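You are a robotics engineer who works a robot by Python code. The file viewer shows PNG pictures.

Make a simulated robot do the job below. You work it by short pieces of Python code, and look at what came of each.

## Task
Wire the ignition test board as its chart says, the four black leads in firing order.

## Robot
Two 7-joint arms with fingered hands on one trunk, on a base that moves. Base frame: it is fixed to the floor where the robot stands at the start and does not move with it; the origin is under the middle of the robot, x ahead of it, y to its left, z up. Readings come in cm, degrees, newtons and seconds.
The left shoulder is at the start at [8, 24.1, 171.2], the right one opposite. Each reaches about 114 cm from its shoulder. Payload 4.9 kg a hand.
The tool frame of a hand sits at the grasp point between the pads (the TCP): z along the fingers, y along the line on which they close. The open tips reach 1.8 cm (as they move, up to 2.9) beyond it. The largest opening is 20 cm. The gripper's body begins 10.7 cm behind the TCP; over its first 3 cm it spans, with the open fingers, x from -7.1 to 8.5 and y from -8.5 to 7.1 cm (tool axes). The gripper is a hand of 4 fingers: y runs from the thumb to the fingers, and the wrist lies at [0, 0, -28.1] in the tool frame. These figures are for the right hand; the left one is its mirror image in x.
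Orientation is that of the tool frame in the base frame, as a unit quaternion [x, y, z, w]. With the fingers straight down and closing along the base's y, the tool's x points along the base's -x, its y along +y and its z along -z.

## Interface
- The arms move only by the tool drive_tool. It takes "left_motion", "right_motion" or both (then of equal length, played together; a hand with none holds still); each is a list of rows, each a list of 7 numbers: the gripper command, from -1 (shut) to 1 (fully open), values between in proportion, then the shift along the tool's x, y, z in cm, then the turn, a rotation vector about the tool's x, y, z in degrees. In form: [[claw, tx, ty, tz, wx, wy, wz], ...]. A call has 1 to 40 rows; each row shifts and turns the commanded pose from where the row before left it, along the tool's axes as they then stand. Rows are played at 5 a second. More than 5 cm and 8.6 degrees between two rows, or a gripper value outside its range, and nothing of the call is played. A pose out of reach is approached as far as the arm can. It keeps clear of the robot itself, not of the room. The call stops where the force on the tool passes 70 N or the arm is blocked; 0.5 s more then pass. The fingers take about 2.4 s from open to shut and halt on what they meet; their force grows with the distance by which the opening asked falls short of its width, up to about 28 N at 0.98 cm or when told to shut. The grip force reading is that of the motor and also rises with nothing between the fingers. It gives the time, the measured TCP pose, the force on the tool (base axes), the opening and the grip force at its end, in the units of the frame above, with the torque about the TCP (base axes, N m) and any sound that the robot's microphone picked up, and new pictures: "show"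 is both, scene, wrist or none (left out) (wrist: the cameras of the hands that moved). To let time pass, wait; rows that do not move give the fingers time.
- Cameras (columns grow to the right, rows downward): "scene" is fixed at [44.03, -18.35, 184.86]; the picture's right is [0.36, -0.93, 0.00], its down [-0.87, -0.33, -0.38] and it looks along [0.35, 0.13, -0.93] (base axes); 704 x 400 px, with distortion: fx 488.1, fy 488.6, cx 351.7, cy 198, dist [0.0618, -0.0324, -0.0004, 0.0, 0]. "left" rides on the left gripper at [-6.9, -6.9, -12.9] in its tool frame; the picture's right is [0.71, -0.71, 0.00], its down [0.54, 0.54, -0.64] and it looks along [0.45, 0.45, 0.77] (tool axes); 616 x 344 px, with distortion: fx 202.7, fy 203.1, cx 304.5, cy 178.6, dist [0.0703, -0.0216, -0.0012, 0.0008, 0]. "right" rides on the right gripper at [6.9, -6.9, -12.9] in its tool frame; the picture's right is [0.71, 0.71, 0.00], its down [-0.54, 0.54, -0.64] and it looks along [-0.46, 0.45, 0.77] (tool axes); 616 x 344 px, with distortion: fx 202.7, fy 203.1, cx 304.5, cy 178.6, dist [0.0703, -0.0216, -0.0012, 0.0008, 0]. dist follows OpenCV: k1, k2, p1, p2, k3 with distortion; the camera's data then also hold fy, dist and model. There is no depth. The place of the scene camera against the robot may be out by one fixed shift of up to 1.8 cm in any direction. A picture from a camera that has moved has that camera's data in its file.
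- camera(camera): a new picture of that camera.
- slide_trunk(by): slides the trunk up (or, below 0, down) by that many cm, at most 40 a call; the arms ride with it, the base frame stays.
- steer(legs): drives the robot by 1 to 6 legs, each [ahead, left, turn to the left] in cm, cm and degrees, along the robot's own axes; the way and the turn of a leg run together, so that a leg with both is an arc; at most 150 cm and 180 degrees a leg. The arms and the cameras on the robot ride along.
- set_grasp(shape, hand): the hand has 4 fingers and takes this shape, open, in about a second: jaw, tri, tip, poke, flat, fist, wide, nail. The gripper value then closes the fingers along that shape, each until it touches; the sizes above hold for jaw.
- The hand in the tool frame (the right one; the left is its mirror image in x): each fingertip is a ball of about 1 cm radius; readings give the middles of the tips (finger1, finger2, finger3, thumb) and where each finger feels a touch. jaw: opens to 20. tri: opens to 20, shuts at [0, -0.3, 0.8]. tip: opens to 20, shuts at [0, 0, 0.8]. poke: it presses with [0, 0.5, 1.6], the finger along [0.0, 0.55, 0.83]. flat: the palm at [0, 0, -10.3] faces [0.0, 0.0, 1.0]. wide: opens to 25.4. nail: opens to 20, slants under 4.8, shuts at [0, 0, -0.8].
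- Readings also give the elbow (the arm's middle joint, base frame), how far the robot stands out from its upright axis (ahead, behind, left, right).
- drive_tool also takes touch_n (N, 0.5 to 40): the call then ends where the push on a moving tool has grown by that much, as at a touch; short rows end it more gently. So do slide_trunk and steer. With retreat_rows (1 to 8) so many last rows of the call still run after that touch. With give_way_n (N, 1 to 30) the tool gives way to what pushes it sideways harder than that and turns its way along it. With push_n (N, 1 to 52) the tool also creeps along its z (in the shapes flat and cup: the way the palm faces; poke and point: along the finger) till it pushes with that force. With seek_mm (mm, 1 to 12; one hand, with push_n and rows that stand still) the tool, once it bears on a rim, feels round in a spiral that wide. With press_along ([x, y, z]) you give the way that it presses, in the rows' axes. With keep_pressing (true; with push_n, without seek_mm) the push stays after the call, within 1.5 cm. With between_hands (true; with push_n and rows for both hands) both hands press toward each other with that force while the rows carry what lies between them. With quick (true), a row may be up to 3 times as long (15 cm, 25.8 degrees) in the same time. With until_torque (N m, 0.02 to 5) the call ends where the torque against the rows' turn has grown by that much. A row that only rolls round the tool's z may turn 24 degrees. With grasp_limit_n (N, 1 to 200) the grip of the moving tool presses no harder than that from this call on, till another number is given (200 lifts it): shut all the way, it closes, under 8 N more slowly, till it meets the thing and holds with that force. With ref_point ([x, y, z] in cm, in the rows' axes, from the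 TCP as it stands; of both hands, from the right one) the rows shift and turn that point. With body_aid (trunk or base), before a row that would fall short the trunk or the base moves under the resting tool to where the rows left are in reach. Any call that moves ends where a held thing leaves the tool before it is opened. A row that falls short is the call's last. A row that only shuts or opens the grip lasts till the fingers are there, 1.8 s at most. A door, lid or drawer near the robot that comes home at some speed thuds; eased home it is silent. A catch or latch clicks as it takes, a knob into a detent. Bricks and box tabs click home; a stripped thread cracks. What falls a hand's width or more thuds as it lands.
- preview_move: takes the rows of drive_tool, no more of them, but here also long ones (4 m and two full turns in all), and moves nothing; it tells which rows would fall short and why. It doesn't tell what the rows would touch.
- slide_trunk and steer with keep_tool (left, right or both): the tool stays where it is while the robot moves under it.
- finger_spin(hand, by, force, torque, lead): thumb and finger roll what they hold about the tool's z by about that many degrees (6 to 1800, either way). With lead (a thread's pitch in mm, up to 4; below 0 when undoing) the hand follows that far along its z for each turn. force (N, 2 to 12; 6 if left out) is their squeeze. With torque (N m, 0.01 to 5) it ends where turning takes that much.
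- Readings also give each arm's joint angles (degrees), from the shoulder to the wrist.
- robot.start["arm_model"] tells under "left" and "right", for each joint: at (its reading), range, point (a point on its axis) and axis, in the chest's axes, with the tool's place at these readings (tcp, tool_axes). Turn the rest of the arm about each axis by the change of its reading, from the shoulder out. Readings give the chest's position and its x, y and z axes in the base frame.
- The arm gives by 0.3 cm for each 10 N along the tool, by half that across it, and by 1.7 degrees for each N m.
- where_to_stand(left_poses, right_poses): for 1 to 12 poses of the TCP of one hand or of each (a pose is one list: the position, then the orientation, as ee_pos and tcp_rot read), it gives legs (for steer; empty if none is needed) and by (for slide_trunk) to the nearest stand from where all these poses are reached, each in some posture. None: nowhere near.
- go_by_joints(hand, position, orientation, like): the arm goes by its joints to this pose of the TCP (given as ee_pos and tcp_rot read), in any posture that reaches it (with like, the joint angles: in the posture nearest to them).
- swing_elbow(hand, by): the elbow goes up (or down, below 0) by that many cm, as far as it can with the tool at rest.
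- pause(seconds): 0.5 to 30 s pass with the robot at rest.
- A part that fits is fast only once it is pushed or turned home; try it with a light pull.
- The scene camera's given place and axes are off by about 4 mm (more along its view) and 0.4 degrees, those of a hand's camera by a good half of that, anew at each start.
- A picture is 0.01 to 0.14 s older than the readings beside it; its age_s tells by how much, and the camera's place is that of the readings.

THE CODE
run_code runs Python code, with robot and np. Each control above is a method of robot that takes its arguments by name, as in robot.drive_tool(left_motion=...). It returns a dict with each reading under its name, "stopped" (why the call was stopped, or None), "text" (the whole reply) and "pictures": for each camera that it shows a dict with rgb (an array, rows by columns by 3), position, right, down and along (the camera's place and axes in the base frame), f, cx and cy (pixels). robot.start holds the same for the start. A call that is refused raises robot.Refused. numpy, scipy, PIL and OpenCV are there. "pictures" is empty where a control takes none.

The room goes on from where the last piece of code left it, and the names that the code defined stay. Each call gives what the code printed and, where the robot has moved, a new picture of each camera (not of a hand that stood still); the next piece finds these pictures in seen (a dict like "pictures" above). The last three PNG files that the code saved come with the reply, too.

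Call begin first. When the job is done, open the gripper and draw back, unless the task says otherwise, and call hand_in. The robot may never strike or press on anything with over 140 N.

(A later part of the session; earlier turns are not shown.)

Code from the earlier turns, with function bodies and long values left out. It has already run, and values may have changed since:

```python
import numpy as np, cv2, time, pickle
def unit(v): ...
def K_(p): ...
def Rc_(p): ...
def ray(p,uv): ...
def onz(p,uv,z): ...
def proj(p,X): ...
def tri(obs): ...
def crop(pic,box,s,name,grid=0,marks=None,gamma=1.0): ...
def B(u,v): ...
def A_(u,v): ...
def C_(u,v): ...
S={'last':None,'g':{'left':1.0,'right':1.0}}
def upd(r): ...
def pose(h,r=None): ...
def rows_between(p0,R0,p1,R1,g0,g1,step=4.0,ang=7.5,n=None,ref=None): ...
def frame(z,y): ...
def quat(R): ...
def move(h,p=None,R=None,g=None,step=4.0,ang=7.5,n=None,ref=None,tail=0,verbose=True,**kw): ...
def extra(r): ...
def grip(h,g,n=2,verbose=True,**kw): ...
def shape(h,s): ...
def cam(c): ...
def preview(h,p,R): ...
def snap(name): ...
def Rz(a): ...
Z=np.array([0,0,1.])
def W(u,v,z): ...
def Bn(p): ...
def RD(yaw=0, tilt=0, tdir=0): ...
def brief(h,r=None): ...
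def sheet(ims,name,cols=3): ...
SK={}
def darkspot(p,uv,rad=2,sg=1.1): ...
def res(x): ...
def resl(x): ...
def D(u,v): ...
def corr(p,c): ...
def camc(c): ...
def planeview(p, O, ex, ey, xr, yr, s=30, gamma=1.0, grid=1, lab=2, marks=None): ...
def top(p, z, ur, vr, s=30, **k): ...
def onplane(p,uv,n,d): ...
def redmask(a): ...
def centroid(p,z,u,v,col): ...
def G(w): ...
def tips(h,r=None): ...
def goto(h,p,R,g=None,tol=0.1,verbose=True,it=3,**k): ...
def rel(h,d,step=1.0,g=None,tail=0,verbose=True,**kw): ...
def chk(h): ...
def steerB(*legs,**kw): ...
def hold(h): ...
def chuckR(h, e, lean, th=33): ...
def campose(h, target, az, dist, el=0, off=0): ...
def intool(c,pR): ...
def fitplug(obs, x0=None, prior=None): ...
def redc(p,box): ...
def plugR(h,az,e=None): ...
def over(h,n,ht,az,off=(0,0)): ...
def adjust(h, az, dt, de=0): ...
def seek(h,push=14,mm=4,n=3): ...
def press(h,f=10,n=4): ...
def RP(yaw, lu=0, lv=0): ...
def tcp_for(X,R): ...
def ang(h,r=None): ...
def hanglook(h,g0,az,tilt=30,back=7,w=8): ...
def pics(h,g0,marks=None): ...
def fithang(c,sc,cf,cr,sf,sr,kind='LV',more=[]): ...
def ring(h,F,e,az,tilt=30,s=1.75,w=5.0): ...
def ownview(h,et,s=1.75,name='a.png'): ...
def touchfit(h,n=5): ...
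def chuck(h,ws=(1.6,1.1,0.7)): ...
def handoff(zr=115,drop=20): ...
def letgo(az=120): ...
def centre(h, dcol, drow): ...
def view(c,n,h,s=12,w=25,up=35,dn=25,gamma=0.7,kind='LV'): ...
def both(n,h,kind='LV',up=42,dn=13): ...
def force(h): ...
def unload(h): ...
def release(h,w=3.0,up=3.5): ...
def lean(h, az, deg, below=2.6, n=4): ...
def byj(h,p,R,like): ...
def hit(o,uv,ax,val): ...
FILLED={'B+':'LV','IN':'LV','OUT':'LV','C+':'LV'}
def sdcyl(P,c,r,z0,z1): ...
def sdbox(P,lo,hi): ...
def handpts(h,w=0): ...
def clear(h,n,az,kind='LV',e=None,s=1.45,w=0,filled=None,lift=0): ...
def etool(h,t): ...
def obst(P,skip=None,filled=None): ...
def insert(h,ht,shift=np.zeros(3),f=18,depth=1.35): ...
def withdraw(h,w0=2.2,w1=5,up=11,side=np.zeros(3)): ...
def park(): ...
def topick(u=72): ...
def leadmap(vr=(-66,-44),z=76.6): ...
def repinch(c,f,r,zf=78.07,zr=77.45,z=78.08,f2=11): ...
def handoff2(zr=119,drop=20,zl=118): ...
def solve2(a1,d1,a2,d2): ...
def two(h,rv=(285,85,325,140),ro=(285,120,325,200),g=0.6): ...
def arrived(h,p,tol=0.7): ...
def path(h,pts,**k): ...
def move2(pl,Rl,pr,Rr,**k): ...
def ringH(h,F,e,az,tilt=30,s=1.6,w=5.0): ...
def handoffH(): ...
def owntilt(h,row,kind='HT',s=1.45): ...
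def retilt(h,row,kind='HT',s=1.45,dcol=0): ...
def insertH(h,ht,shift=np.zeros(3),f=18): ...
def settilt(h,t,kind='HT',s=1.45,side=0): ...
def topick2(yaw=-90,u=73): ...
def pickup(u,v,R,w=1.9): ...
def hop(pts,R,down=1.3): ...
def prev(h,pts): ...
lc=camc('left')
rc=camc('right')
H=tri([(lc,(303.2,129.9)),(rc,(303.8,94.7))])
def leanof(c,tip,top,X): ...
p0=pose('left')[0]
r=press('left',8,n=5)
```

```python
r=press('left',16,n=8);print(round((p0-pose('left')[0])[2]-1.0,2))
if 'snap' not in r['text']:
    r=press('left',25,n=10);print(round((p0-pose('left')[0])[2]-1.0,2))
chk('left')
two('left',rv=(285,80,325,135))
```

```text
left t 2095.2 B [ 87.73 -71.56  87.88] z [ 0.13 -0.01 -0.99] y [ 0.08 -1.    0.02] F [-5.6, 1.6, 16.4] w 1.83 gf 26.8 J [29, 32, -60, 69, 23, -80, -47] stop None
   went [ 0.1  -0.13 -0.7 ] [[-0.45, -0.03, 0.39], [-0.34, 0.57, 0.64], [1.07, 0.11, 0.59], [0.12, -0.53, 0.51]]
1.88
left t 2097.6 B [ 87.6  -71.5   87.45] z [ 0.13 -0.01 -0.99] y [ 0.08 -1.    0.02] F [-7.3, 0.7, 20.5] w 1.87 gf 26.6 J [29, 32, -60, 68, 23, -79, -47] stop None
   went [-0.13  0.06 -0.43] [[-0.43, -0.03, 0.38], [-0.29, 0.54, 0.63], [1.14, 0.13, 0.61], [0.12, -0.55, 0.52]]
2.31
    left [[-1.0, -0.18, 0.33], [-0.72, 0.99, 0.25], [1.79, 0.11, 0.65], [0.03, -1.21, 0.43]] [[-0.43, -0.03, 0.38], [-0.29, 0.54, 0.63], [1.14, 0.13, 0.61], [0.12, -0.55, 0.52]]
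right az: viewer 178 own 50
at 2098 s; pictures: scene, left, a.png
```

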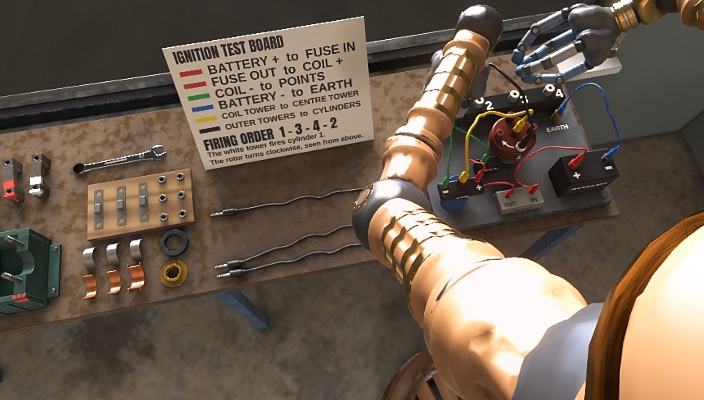

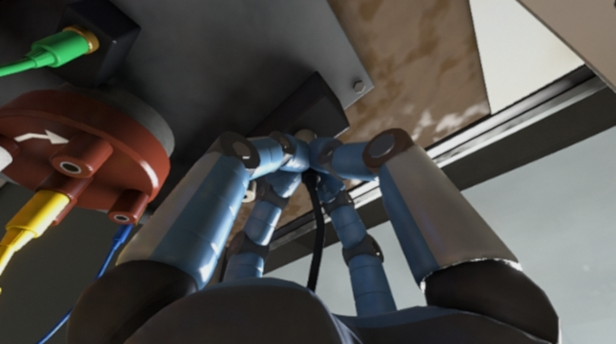

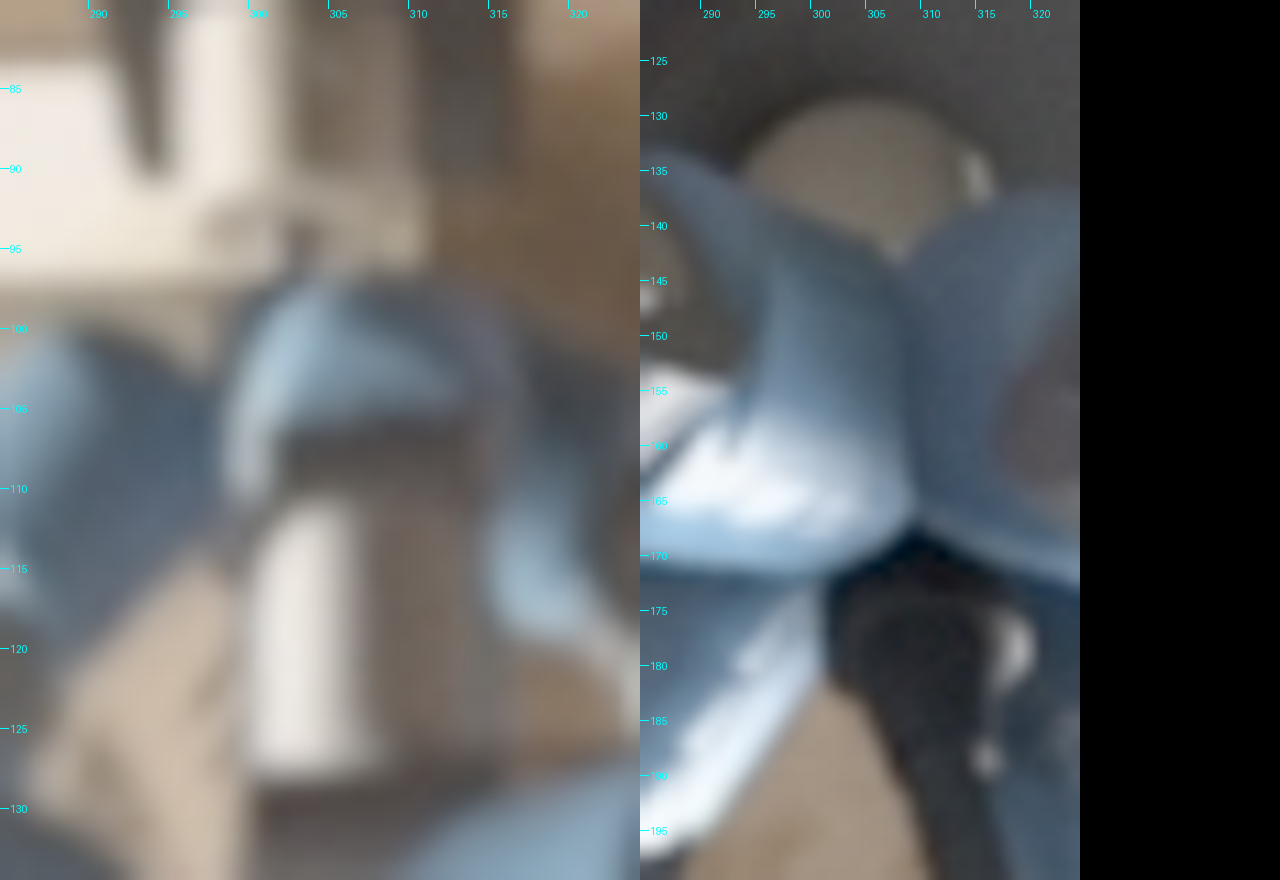

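```python
def home(h,p0,ht,fs=(25,25,27)):
    for f in fs:
        F=force(h);d=np.clip(np.array([F[0],F[1]])*0.03,-0.25,0.25)
        rel(h,W(d[0],d[1],0.03*max(0,F[2]-13)),0.15,tail=2,verbose=False)
        r=press(h,f,n=10);print('depth',round((p0-pose(h)[0])[2]-ht,2))
        if 'snap' in r['text']:break
    return r
r=home('left',p0,1.0,fs=(25,))
chk('left')
two('left',rv=(285,80,325,135))
```

```text
left t 2101.1 B [ 87.62 -71.43  86.73] z [ 0.14 -0.01 -0.99] y [ 0.08 -1.    0.02] F [-5.3, 0.7, 25.4] w 1.84 gf 26.8 J [29, 31, -60, 68, 23, -78, -47] stop None
   >> heard: snap
   went [ 0.01 -0.03 -0.53] [[-0.39, 0.06, 0.36], [-0.33, 0.51, 0.57], [1.21, 0.01, 0.66], [0.26, -0.58, 0.52]]
depth 3.03
    left [[-0.84, -0.25, 0.31], [-0.72, 0.99, 0.25], [1.84, 0.13, 0.67], [0.03, -1.21, 0.43]] [[-0.39, 0.06, 0.36], [-0.33, 0.51, 0.57], [1.21, 0.01, 0.66], [0.26, -0.58, 0.52]]
right az: viewer 178 own 50
at 2101 s; pictures: scene, left, a.png
```

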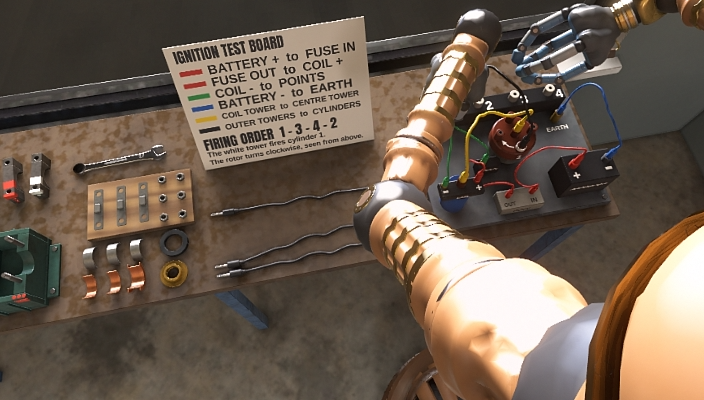

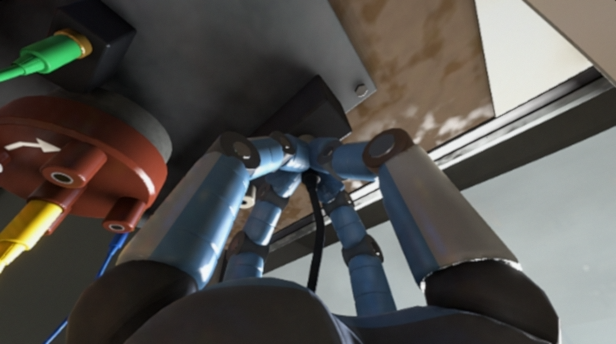

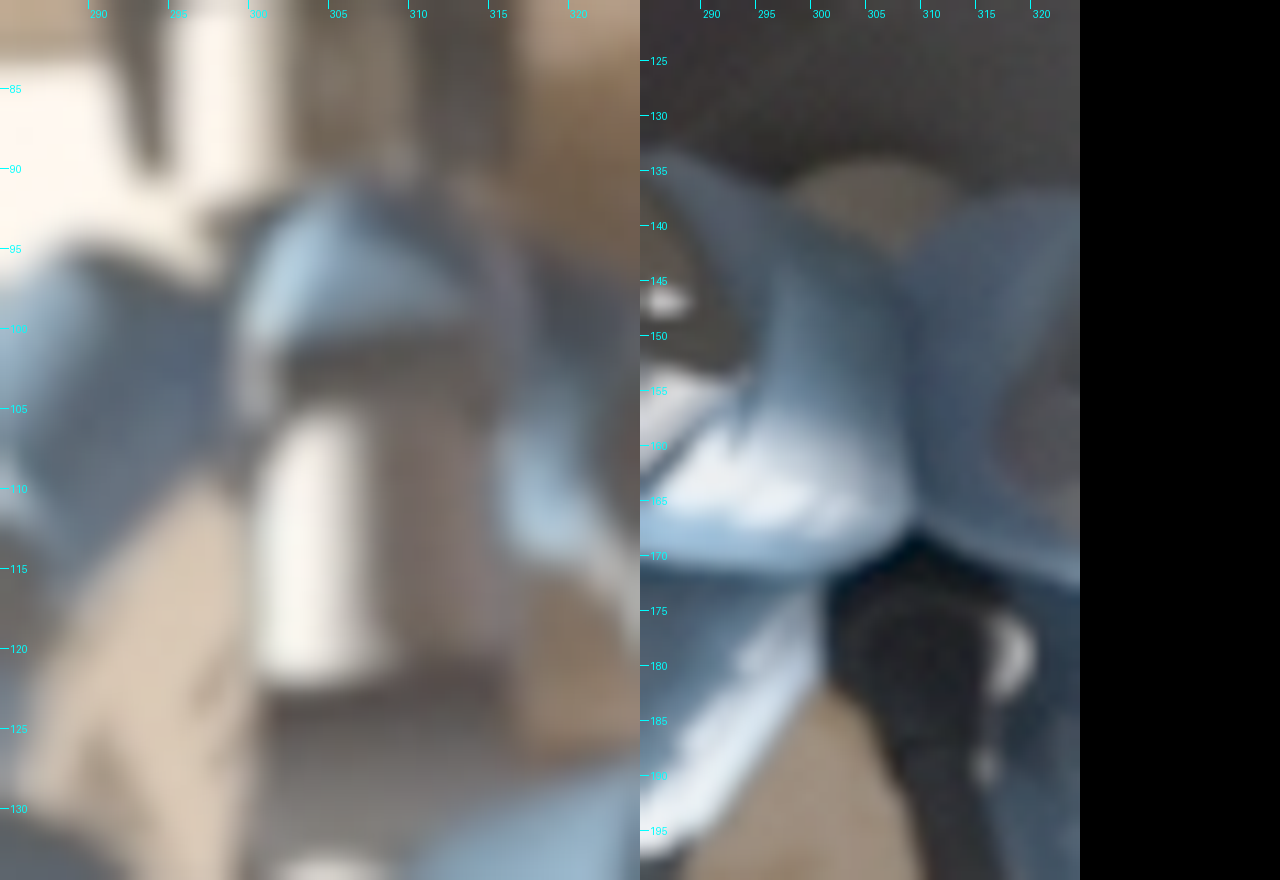

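```python
FILLED['c1']='HT'
r=withdraw('left',w0=2.8,w1=6,up=17,side=W(0,2,0))
rc=camc('right');sc=camc('scene')
sheet([crop(rc,(230,40,500,230),3,None),crop(sc,(400,40,620,230),4,None)],'a.png',2)
```

```text
force [ 5.4  3.5 -0.6]
left t 2113.3 B [ 87.49 -71.3   90.73] z [ 0.14 -0.01 -0.99] y [ 0.08 -1.    0.02] F [-1.6, 0.5, -2.3] w 5.98 gf 0.0 J [31, 31, -59, 75, 22, -85, -47] stop stopped in row 6 (left hand): the force on the tool changed by as much as was asked; the commanded pose now lies on the row's line, as far along as the tool got
   >> stopped in row 6 (left hand): the force on the tool changed by as much as was asked; the commanded pose now lies on the row's line, as far along as the tool got
at 2113 s; pictures: scene, left, a.png
```

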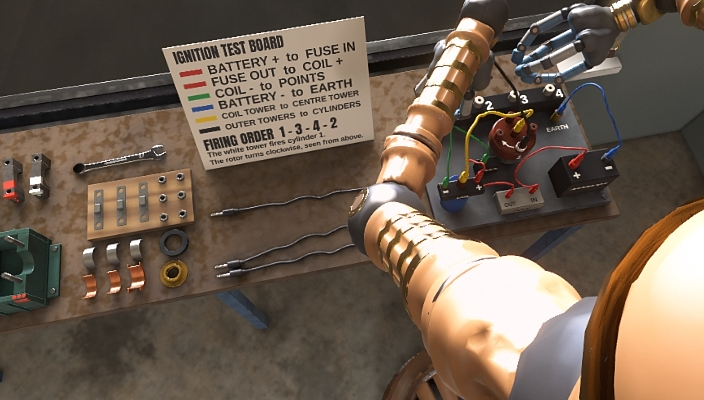

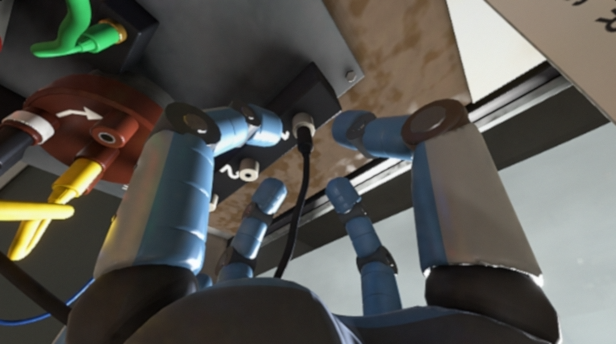

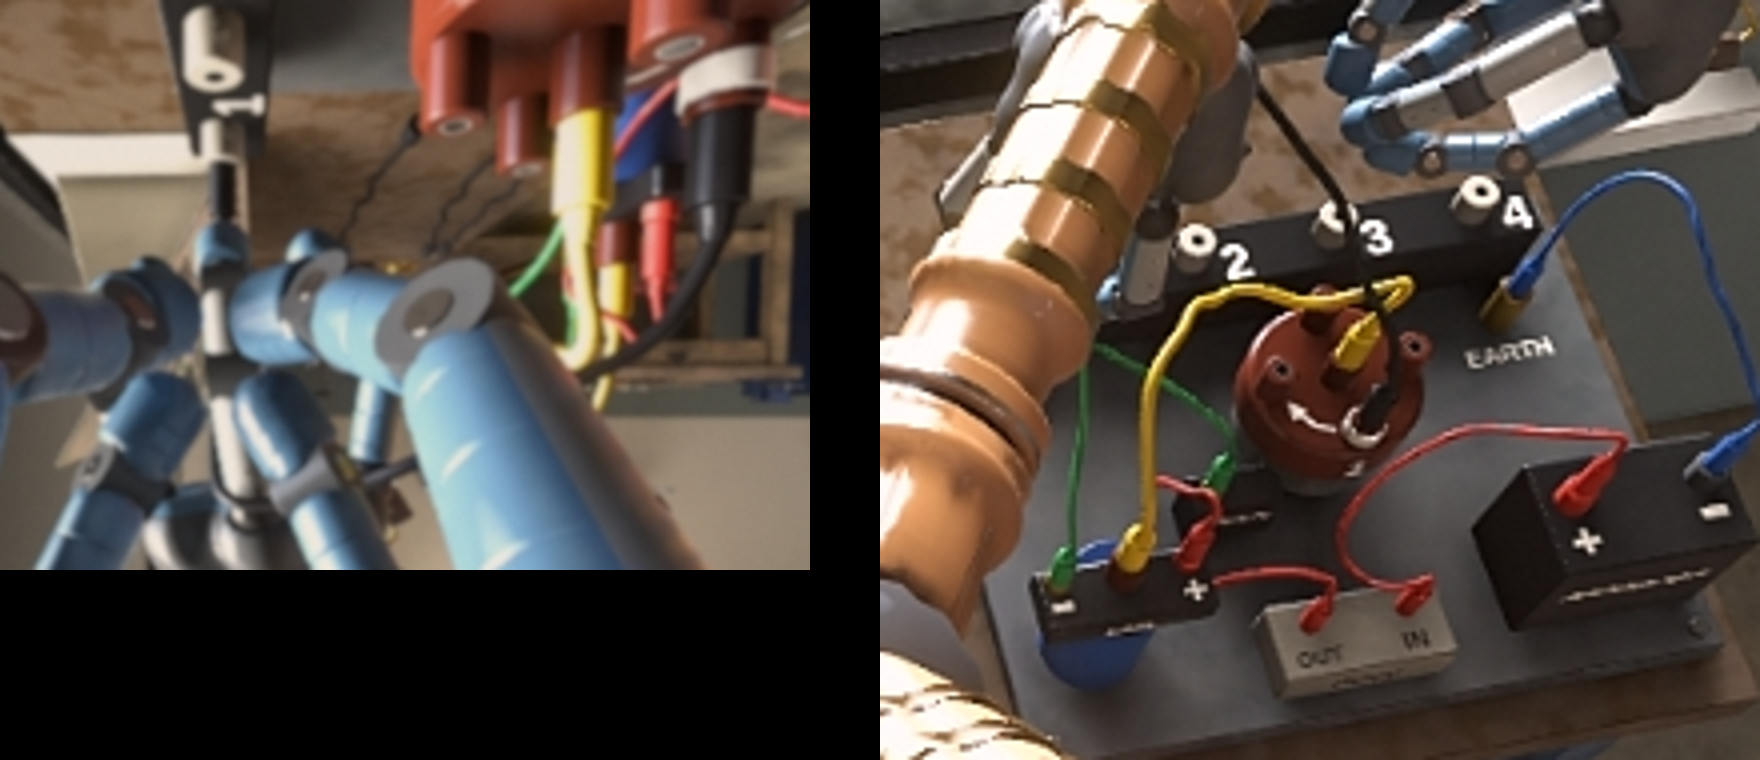

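```python
p,R=pose('left')
r=path('left',[(p+W(0,0,1.5),Rz(-65)@R)],step=1,ang_=4,touch_n=6);print(force('left'))
r=rel('left',W(0,1,14),0.5,tail=1,touch_n=5);extra(r)
rc=camc('right');sc=camc('scene')
sheet([crop(rc,(230,40,500,230),3,None),crop(sc,(400,40,620,230),4,None)],'a.png',2)
```

```text
left t 2117.1 B [ 87.45 -71.25  92.39] z [ 0.04 -0.14 -0.99] y [-0.87 -0.49  0.03] F [1.2, -0.3, 0.3] w 6.01 gf 0.1 J [37, 39, -70, 73, 41, -81, -111] stop None
[-0.2  0.9 -0.5]
left t 2124.0 B [ 87.48 -70.42 106.29] z [ 0.04 -0.14 -0.99] y [-0.87 -0.49  0.03] F [0.3, -1.0, 0.4] w 6.01 gf 0.0 J [40, 43, -67, 88, 44, -97, -105] stop None
    [[-3.92, 0.04, 0.82], [-0.02, 3.9, 0.88], [3.87, 0.03, 0.78], [-0.02, -3.84, 0.78]] None
at 2124 s; pictures: scene, left, a.png
```

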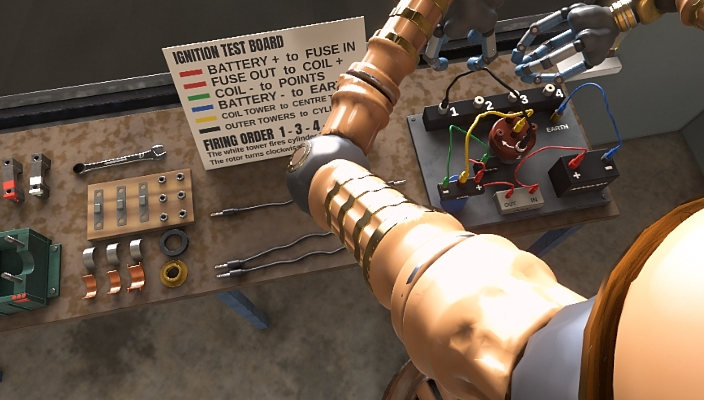

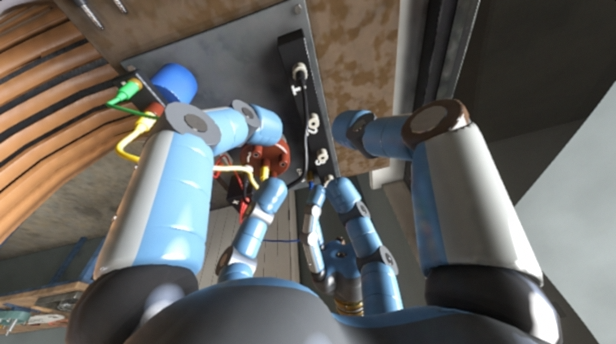

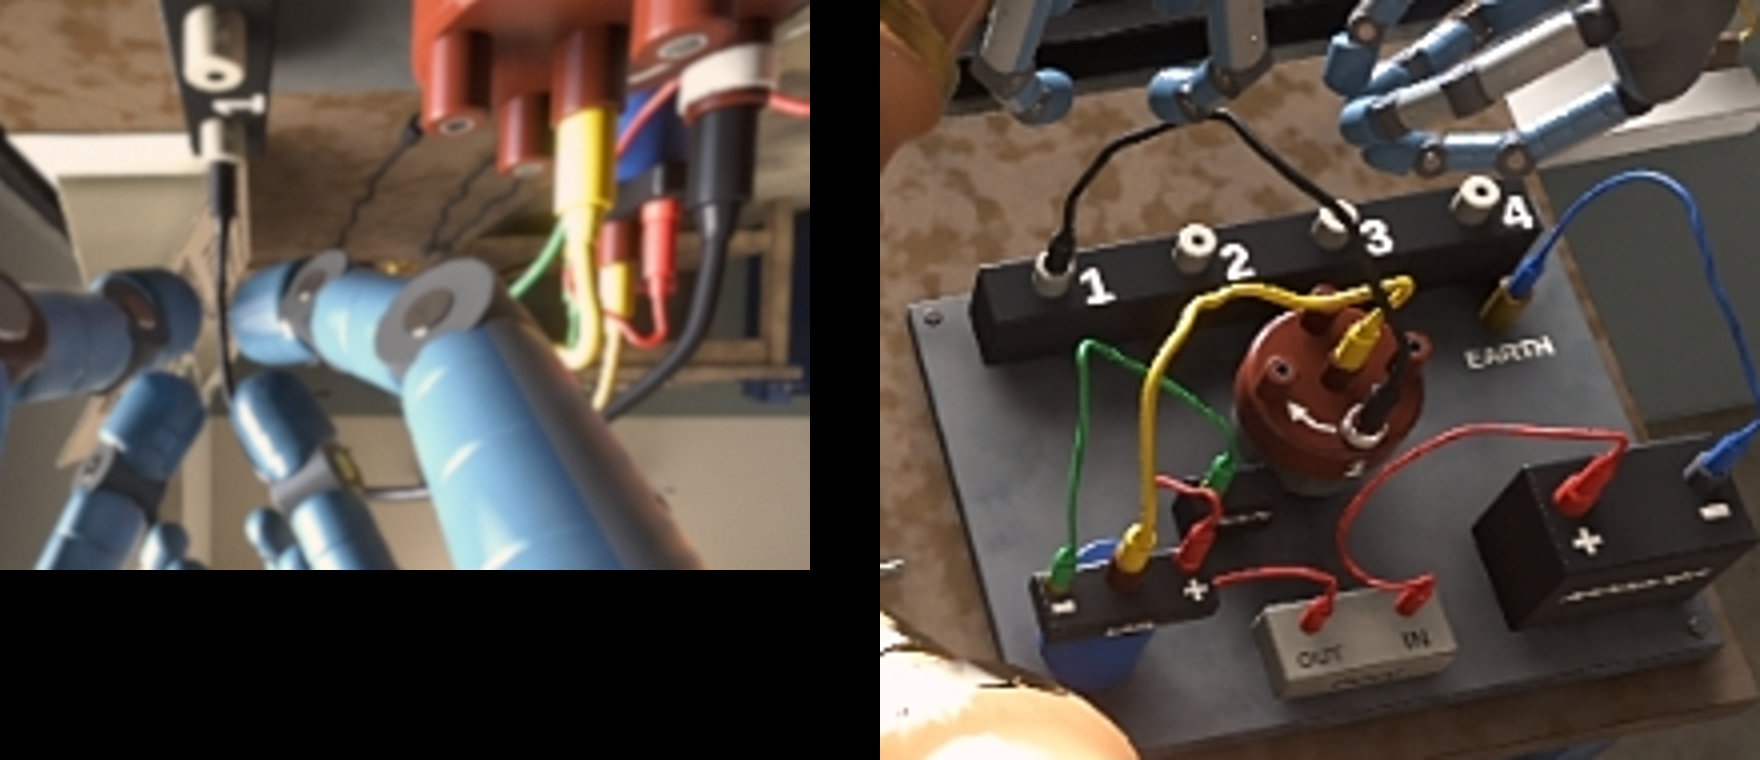

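```python
rel('right',W(0,-4,10),1.5,verbose=False)
park()
r=path('left',[(W(82,-58,112),pose('left')[1]),(W(70,-44,110),pose('left')[1])],step=2.5)
topick2(-90,74)
print(S['last']['left_fingertips'])
c=leadmap(z=76.7)
```

```text
right t 2128.8 B [ 61.98 -91.97 111.98] z [ 0.18  0.47 -0.86] y [-0.45  0.82  0.35] F [0.0, 0.1, -0.1] w 5.02 gf 0.2 J [68, 31, -90, 123, 55, -93, -80] stop None
left t 2132.1 B [ 69.69 -44.14 109.97] z [ 0.04 -0.14 -0.99] y [-0.87 -0.49  0.03] F [0.2, 0.9, 0.6] w 6.01 gf 0.0 J [93, 52, -96, 121, 58, -96, -111] stop None
left t 2136.4 B [ 68.18 -37.92 104.01] z [ 0.07 -0.05 -1.  ] y [1.   0.   0.07] F [0.4, 0.2, 0.6] w 6.01 gf 0.1 J [104, 40, -99, 118, 43, -100, 23] stop None
left t 2143.1 B [ 73.78 -43.87  98.09] z [-0.   -0.05 -1.  ] y [ 1.  0. -0.] F [0.0, 0.1, -1.3] w 1.77 gf 0.0 J [86, 43, -97, 104, 45, -93, 31] stop None
[[-14.62, 0.08, -1.26], [-0.02, 1.84, 0.77], [14.56, -0.04, -1.29], [0.01, -1.85, 0.82]]
at 2143 s; pictures: scene, right, left, a.png
```

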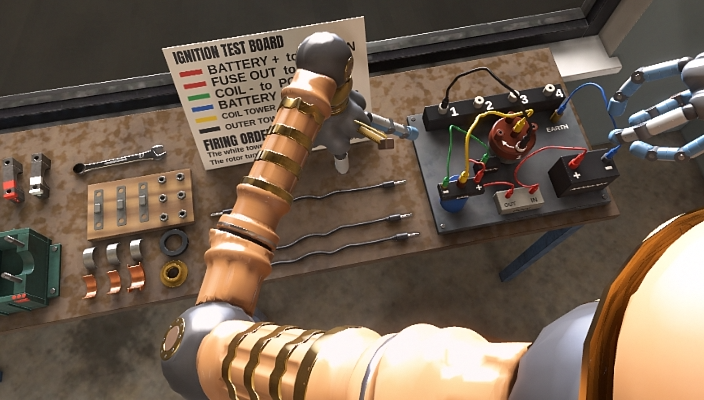

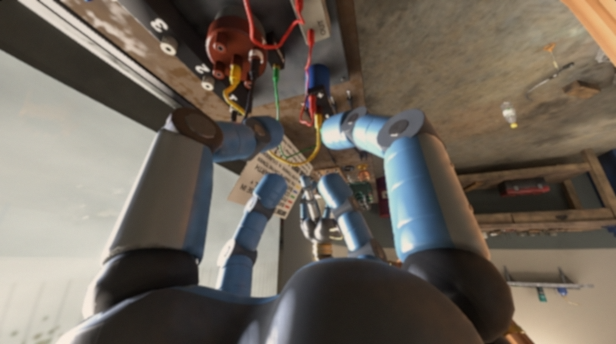

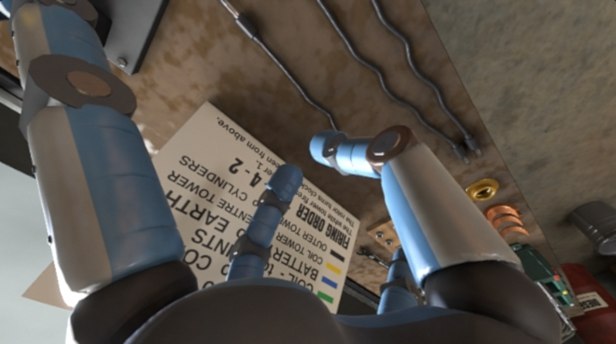

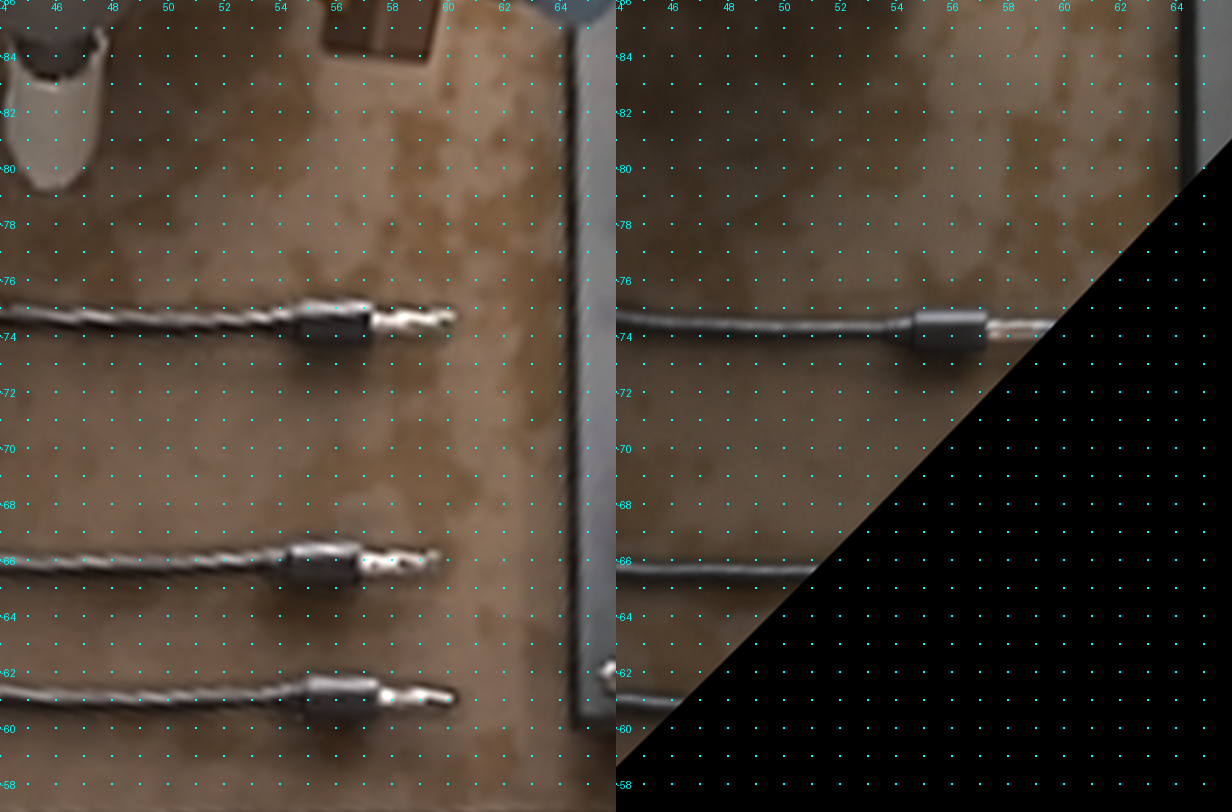

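```python
print({k:Bn(v).round(1).tolist() for k,v in SK.items()})
R=RP(-90,0,3)
pickup(74.3,-55.9,R,w=2.2)
c=camc('left');crop(c,(255,115,345,195),9,'a.png',gamma=0.6,grid=5)
```

```text
{'B-': [67.4, -102.4, 87.8], 'B+': [67.3, -95.0, 87.9], 'IN': [64.6, -86.5, 81.2], 'OUT': [64.6, -80.9, 81.2], 'pts': [73.3, -77.5, 83.0], 'C+': [67.1, -72.9, 88.8], 'CT': [66.8, -69.3, 90.2], 'C-': [67.0, -65.7, 88.8], 'ctr': [76.9, -84.7, 89.0], 'tL': [76.9, -80.9, 89.0], 'c2': [88.1, -80.3, 85.2], 'c1': [88.1, -71.6, 85.2], 'tR': [76.9, -88.5, 89.0], 't1': [73.1, -84.7, 89.0], 'tF': [80.7, -84.7, 89.0], 'E': [83.2, -99.6, 81.7], 'c3': [88.2, -88.9, 85.2], 'c4': [88.2, -97.6, 85.3]}
left t 2148.1 B [ 74.39 -55.92  81.15] z [ 0.   -0.05 -1.  ] y [ 1. -0.  0.] F [-0.3, -0.6, -1.3] w 2.28 gf 0.1 J [71, 32, -99, 83, 35, -77, 34] stop None
left t 2150.5 B [ 74.33 -55.87  80.05] z [-0.01 -0.05 -1.  ] y [ 1.   -0.   -0.01] F [-0.3, -0.5, -0.8] w 2.28 gf 0.0 J [70, 32, -98, 81, 35, -76, 33] stop None
left t 2154.5 B [ 74.36 -55.89  77.96] z [-0.01 -0.05 -1.  ] y [ 1.   -0.   -0.01] F [-0.5, -0.4, 2.4] w 2.15 gf 0.0 J [69, 31, -98, 77, 35, -73, 32] stop stopped in row 18 (left hand): the force on the tool changed by as much as was asked; the commanded pose now lies on the row's line, as far along as the tool got
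    [[-14.62, 0.08, -1.26], [0.0, 1.98, 0.84], [14.56, -0.04, -1.29], [0.01, -2.03, 0.77]] [None, [0.6, 1.84, 1.89], None, None]
   >> stopped in row 18 (left hand): the force on the tool changed by as much as was asked; the commanded pose now lies on the row's line, as far along as the tool got
left w 0.92 gf 5.4 [[-12.77, 0.0, 0.1], [0.0, 1.47, 0.82], [12.91, -0.03, 0.03], [-0.02, -1.47, 0.73]] [('left_touch', [[-12.66, 0.01, 0.9], [-0.04, 0.71, 1.15], None, [-0.02, -0.72, 1.0]])] [-0.9, 0.4, 4.0] None
   t 2156.4 w 0.92 gf 5.4 tips [ 0.    1.47  0.82 -0.02 -1.47  0.73] contact [-0.04  0.71  1.15 -0.02 -0.72  1.  ] angle 21.7 None
at 2156 s; pictures: scene, left, a.png
```

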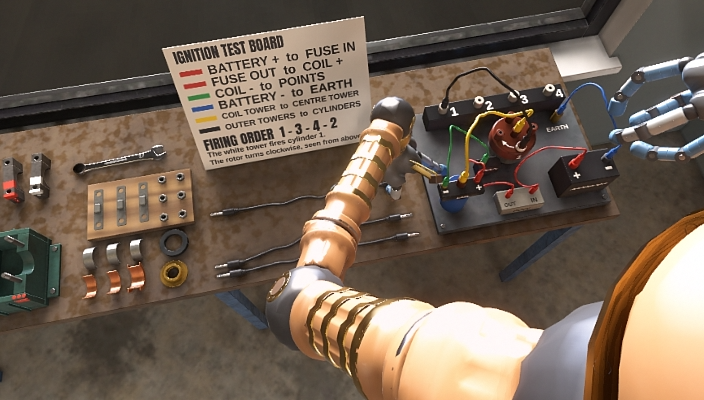

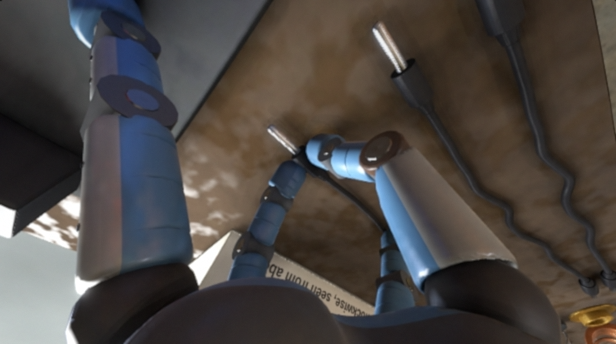

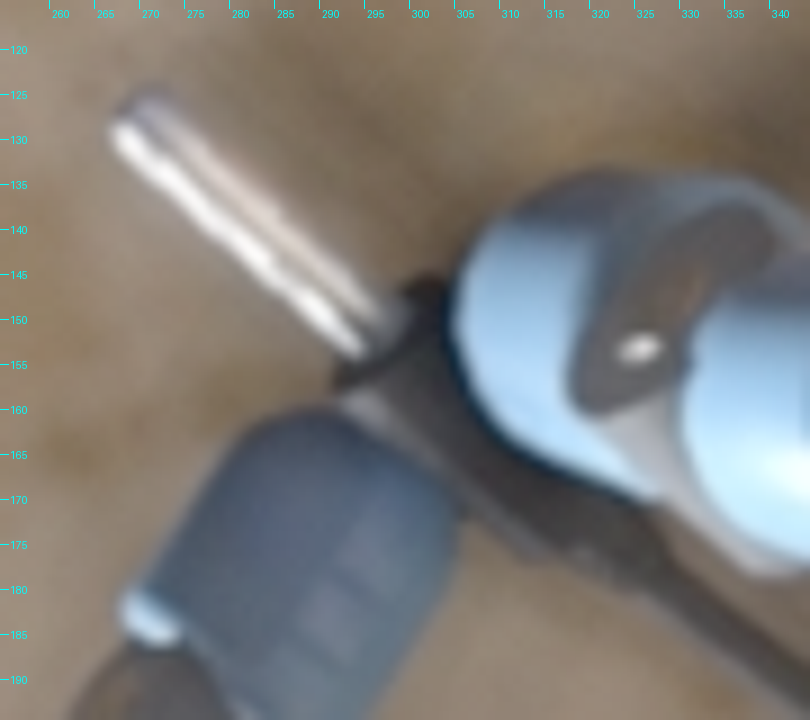

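```python
hop([(74.3,-55.0),(82.3,-55.0),(82.3,-62.9)],R,down=1.3)
c=camc('left');crop(c,(255,115,345,195),9,'a.png',gamma=0.6,grid=5)
```

```text
t 2157.9 w 0.92 gf 5.8 tips [ 0.02  1.42  0.82 -0.02 -1.47  0.73] contact [-0.02  0.68  1.11 -0.01 -0.7   0.97] angle 19.3 None
left t 2165.4 B [ 82.39 -62.98  80.92] z [ 0.   -0.05 -1.  ] y [ 1. -0.  0.] F [0.0, -0.1, 0.2] w 0.92 gf 6.6 J [46, 37, -84, 66, 41, -72, 36] stop None
   t 2165.4 w 0.92 gf 6.6 tips [ 0.02  1.42  0.82 -0.02 -1.47  0.73] contact [ 0.02  0.73  1.18  0.02 -0.65  1.04] angle 23.9 None
left t 2166.6 B [ 82.47 -62.94  79.69] z [ 0.   -0.05 -1.  ] y [ 1. -0.  0.] F [0.3, 0.1, -0.1] w 0.92 gf 6.4 J [45, 37, -84, 64, 41, -71, 35] stop None
    [[-12.43, -0.05, 0.33], [0.02, 1.42, 0.82], [12.03, -0.03, 0.52], [-0.02, -1.47, 0.73]] [None, [0.01, 0.67, 1.01], None, [0.0, -0.72, 0.97]]
   t 2166.6 w 0.92 gf 6.4 tips [ 0.02  1.42  0.82 -0.02 -1.47  0.73] contact [ 0.01  0.67  1.01  0.   -0.72  0.97] angle 16.0 None
at 2167 s; pictures: scene, left, a.png
```

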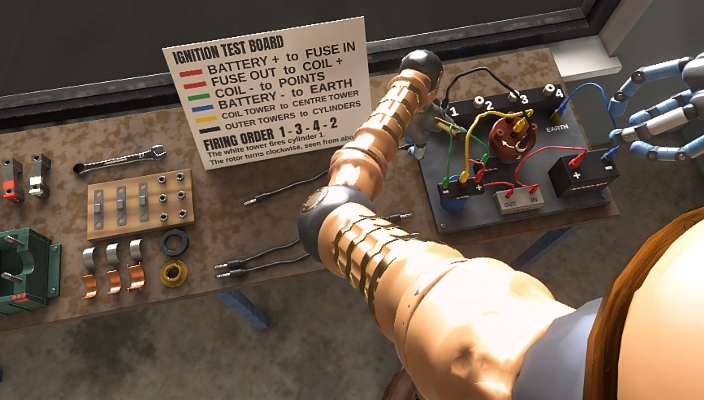

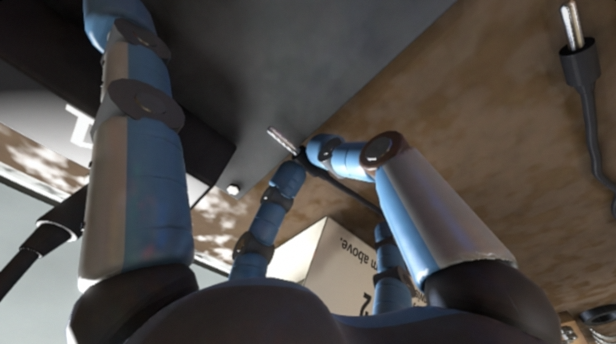

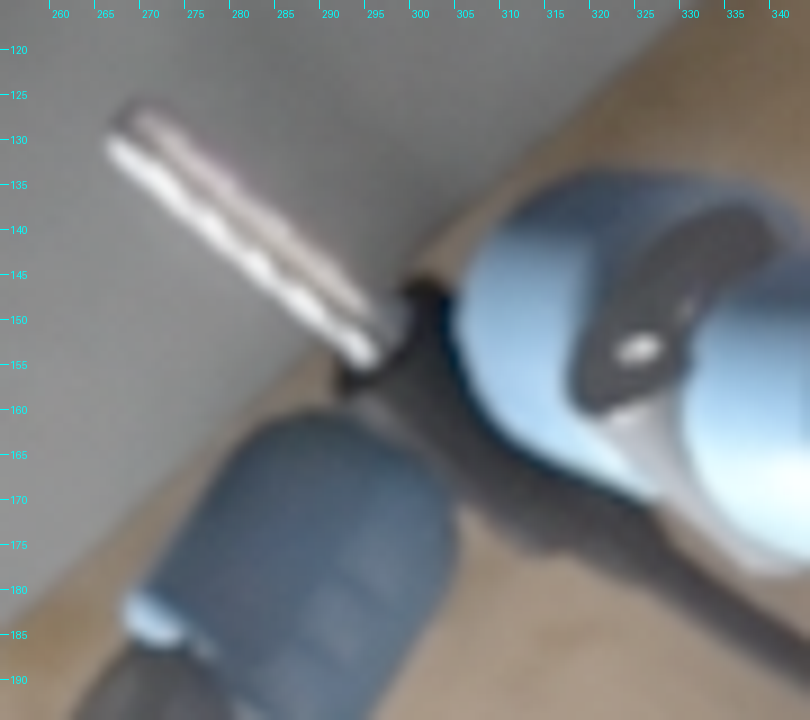

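```python
rel('left',W(0,-0.25,-0.3),0.2,tail=2,verbose=False);ang('left')
grip('left',G(2.6),n=3,verbose=False)
r=upd(robot.pause(seconds=1));brief('left')
c=camc('left');crop(c,(255,115,345,195),10,'a.png',gamma=0.6,grid=5)
```

```text
t 2167.5 w 0.91 gf 5.7 tips [ 0.02  1.42  0.82 -0.02 -1.42  0.79] contact [-0.06  0.67  1.12 -0.05 -0.76  0.98] angle 19.2 None
left t 2170.4 B [ 82.45 -63.08  79.3 ] z [-0.   -0.05 -1.  ] y [ 1. -0. -0.] F [-0.1, -0.5, 1.3] w 2.66 gf 0.1 J [44, 37, -83, 63, 41, -70, 35] stop None
at 2170 s; pictures: scene, left, a.png
```

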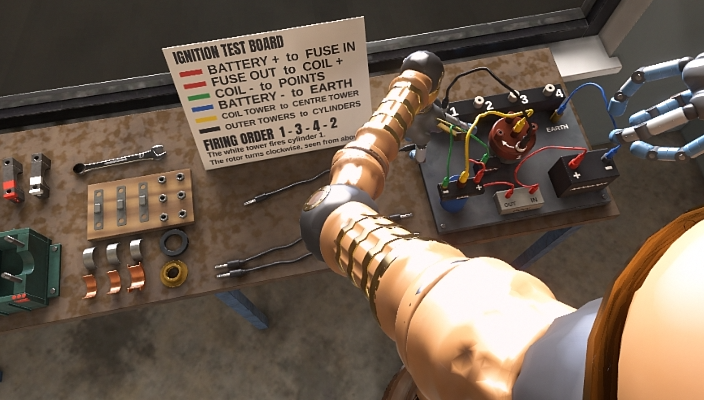

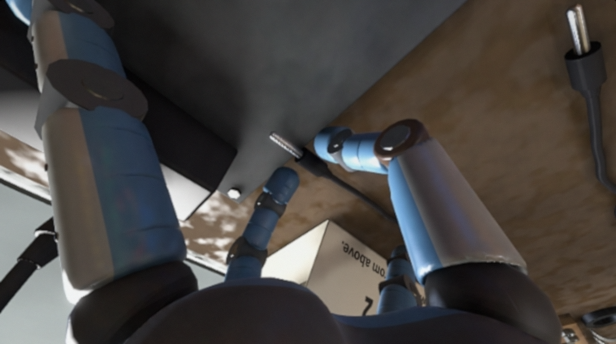

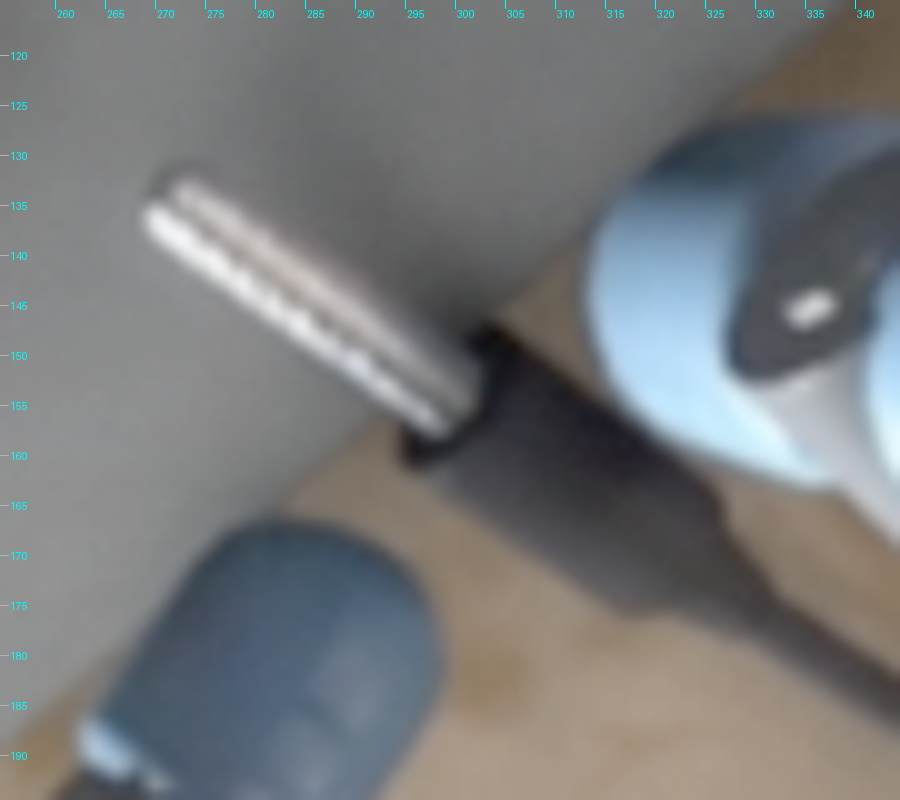

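```python
repinch(c,(299.3,154.3),(321.5,170),zf=77.92,zr=77.55,z=77.85,f2=10)
```

```text
[ 82.47 -63.85  77.92] [ 82.37 -61.16  77.55] 2.712346317253246 -87.78635545460207
left t 2171.5 B [ 82.35 -62.48  78.64] z [-0.   -0.05 -1.  ] y [ 1.    0.03 -0.  ] F [-0.3, 0.6, 0.1] w 2.66 gf 0.0 J [44, 36, -83, 62, 41, -70, 36] stop None
   t 2173.5 w 0.97 gf 5.9 tips [ 0.01  1.44  0.79 -0.01 -1.37  0.85] contact [-0.03  0.82  0.97  0.05 -0.65  0.81] angle 6.0 None
   t 2174.2 w 0.99 gf 9.9 tips [ 0.01  1.44  0.79 -0.01 -1.37  0.85] contact [ 0.04  0.77  0.82 -0.01 -0.65  0.73] angle -3.7 None
at 2174 s; pictures: scene, left, a.png
```

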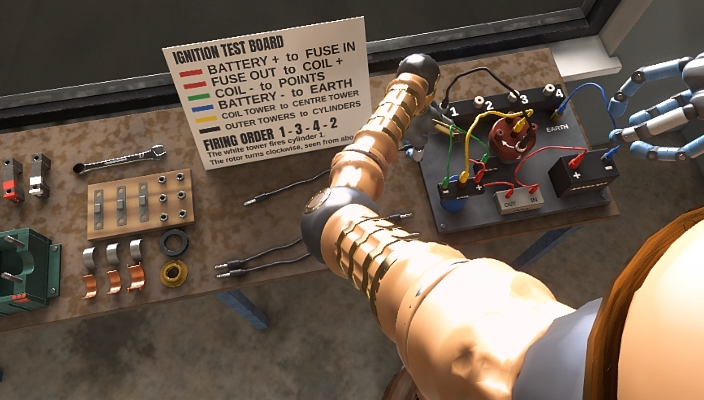

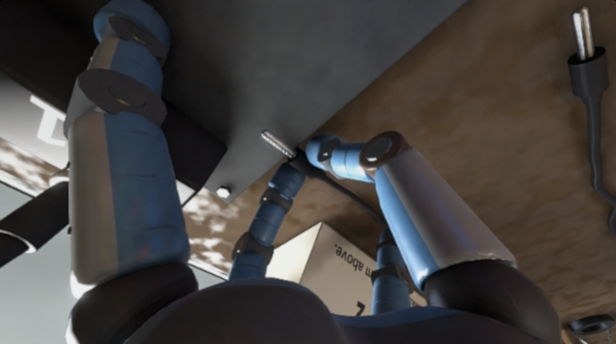

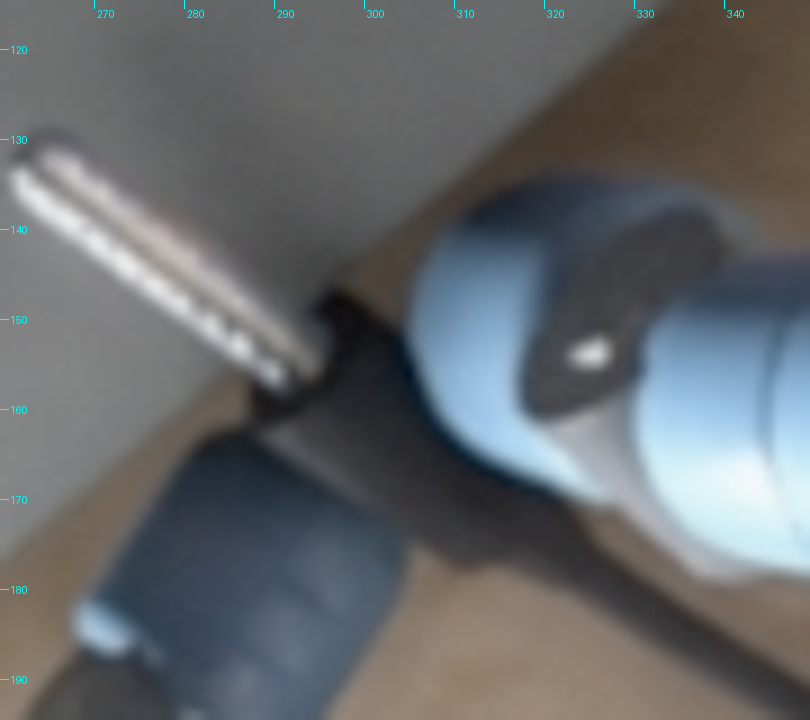

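```python
def lifthang():
    r=rel('left',W(0,0.5,2),0.6,verbose=False);ang('left')
    r=path('left',[(W(81,-55,84),RP(-88,-2,4)),(W(79.5,-51,93),RP(-88,-6,12))],step=1.2,touch_n=6);ang('left')
    r=path('left',[(W(78.5,-46,103),RP(-90,-12,28)),(W(77,-42,113),RP(-90,-15,40))],step=1.2,ang_=2.5,touch_n=6);ang('left')
    r=path('left',[(W(77,-42,123),RP(-90,-15,45)),(W(71.5,-49,132),RP(-90,-15,45))],step=1.2,ang_=2.5,touch_n=6);ang('left')
    r=upd(robot.pause(seconds=2))
lifthang()
sc=camc('scene');crop(sc,(200,50,450,290),4,'a.png',grid=10)
```

```text
t 2175.4 w 0.99 gf 9.9 tips [ 0.01  1.44  0.79 -0.01 -1.37  0.85] contact [-0.03  0.78  0.86 -0.02 -0.65  0.83] angle 2.1 None
left t 2183.0 B [ 79.37 -51.09  93.08] z [ 0.11 -0.2  -0.97] y [0.99 0.05 0.1 ] F [0.1, 1.0, -0.5] w 1.01 gf 10.3 J [80, 36, -92, 95, 43, -81, 29] stop None
   t 2183.0 w 1.01 gf 10.3 tips [ 0.01  1.44  0.79 -0.01 -1.37  0.85] contact [ 0.04  0.78  0.74  0.03 -0.74  0.8 ] angle -4.4 None
left t 2192.7 B [ 77.19 -41.85 113.02] z [ 0.24 -0.64 -0.73] y [0.97 0.09 0.23] F [0.0, 0.7, -0.9] w 0.94 gf 9.8 J [99, 39, -80, 105, 78, -86, 10] stop None
   t 2192.7 w 0.94 gf 9.8 tips [ 0.01  1.44  0.79 -0.01 -1.37  0.85] contact [-0.03  0.67  0.75  0.11 -0.68  0.77] angle -4.7 None
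left t 2202.8 B [ 71.42 -49.06 131.97] z [ 0.23 -0.7  -0.68] y [0.97 0.09 0.23] F [0.0, 0.9, -1.1] w 0.91 gf 10.4 J [96, 45, -70, 126, 91, -91, 34] stop None
   t 2202.8 w 0.91 gf 10.4 tips [ 0.01  1.44  0.79 -0.01 -1.37  0.85] contact [-0.06  0.77  0.89  0.04 -0.77  0.85] angle 4.5 None
at 2205 s; pictures: scene, left, a.png
```

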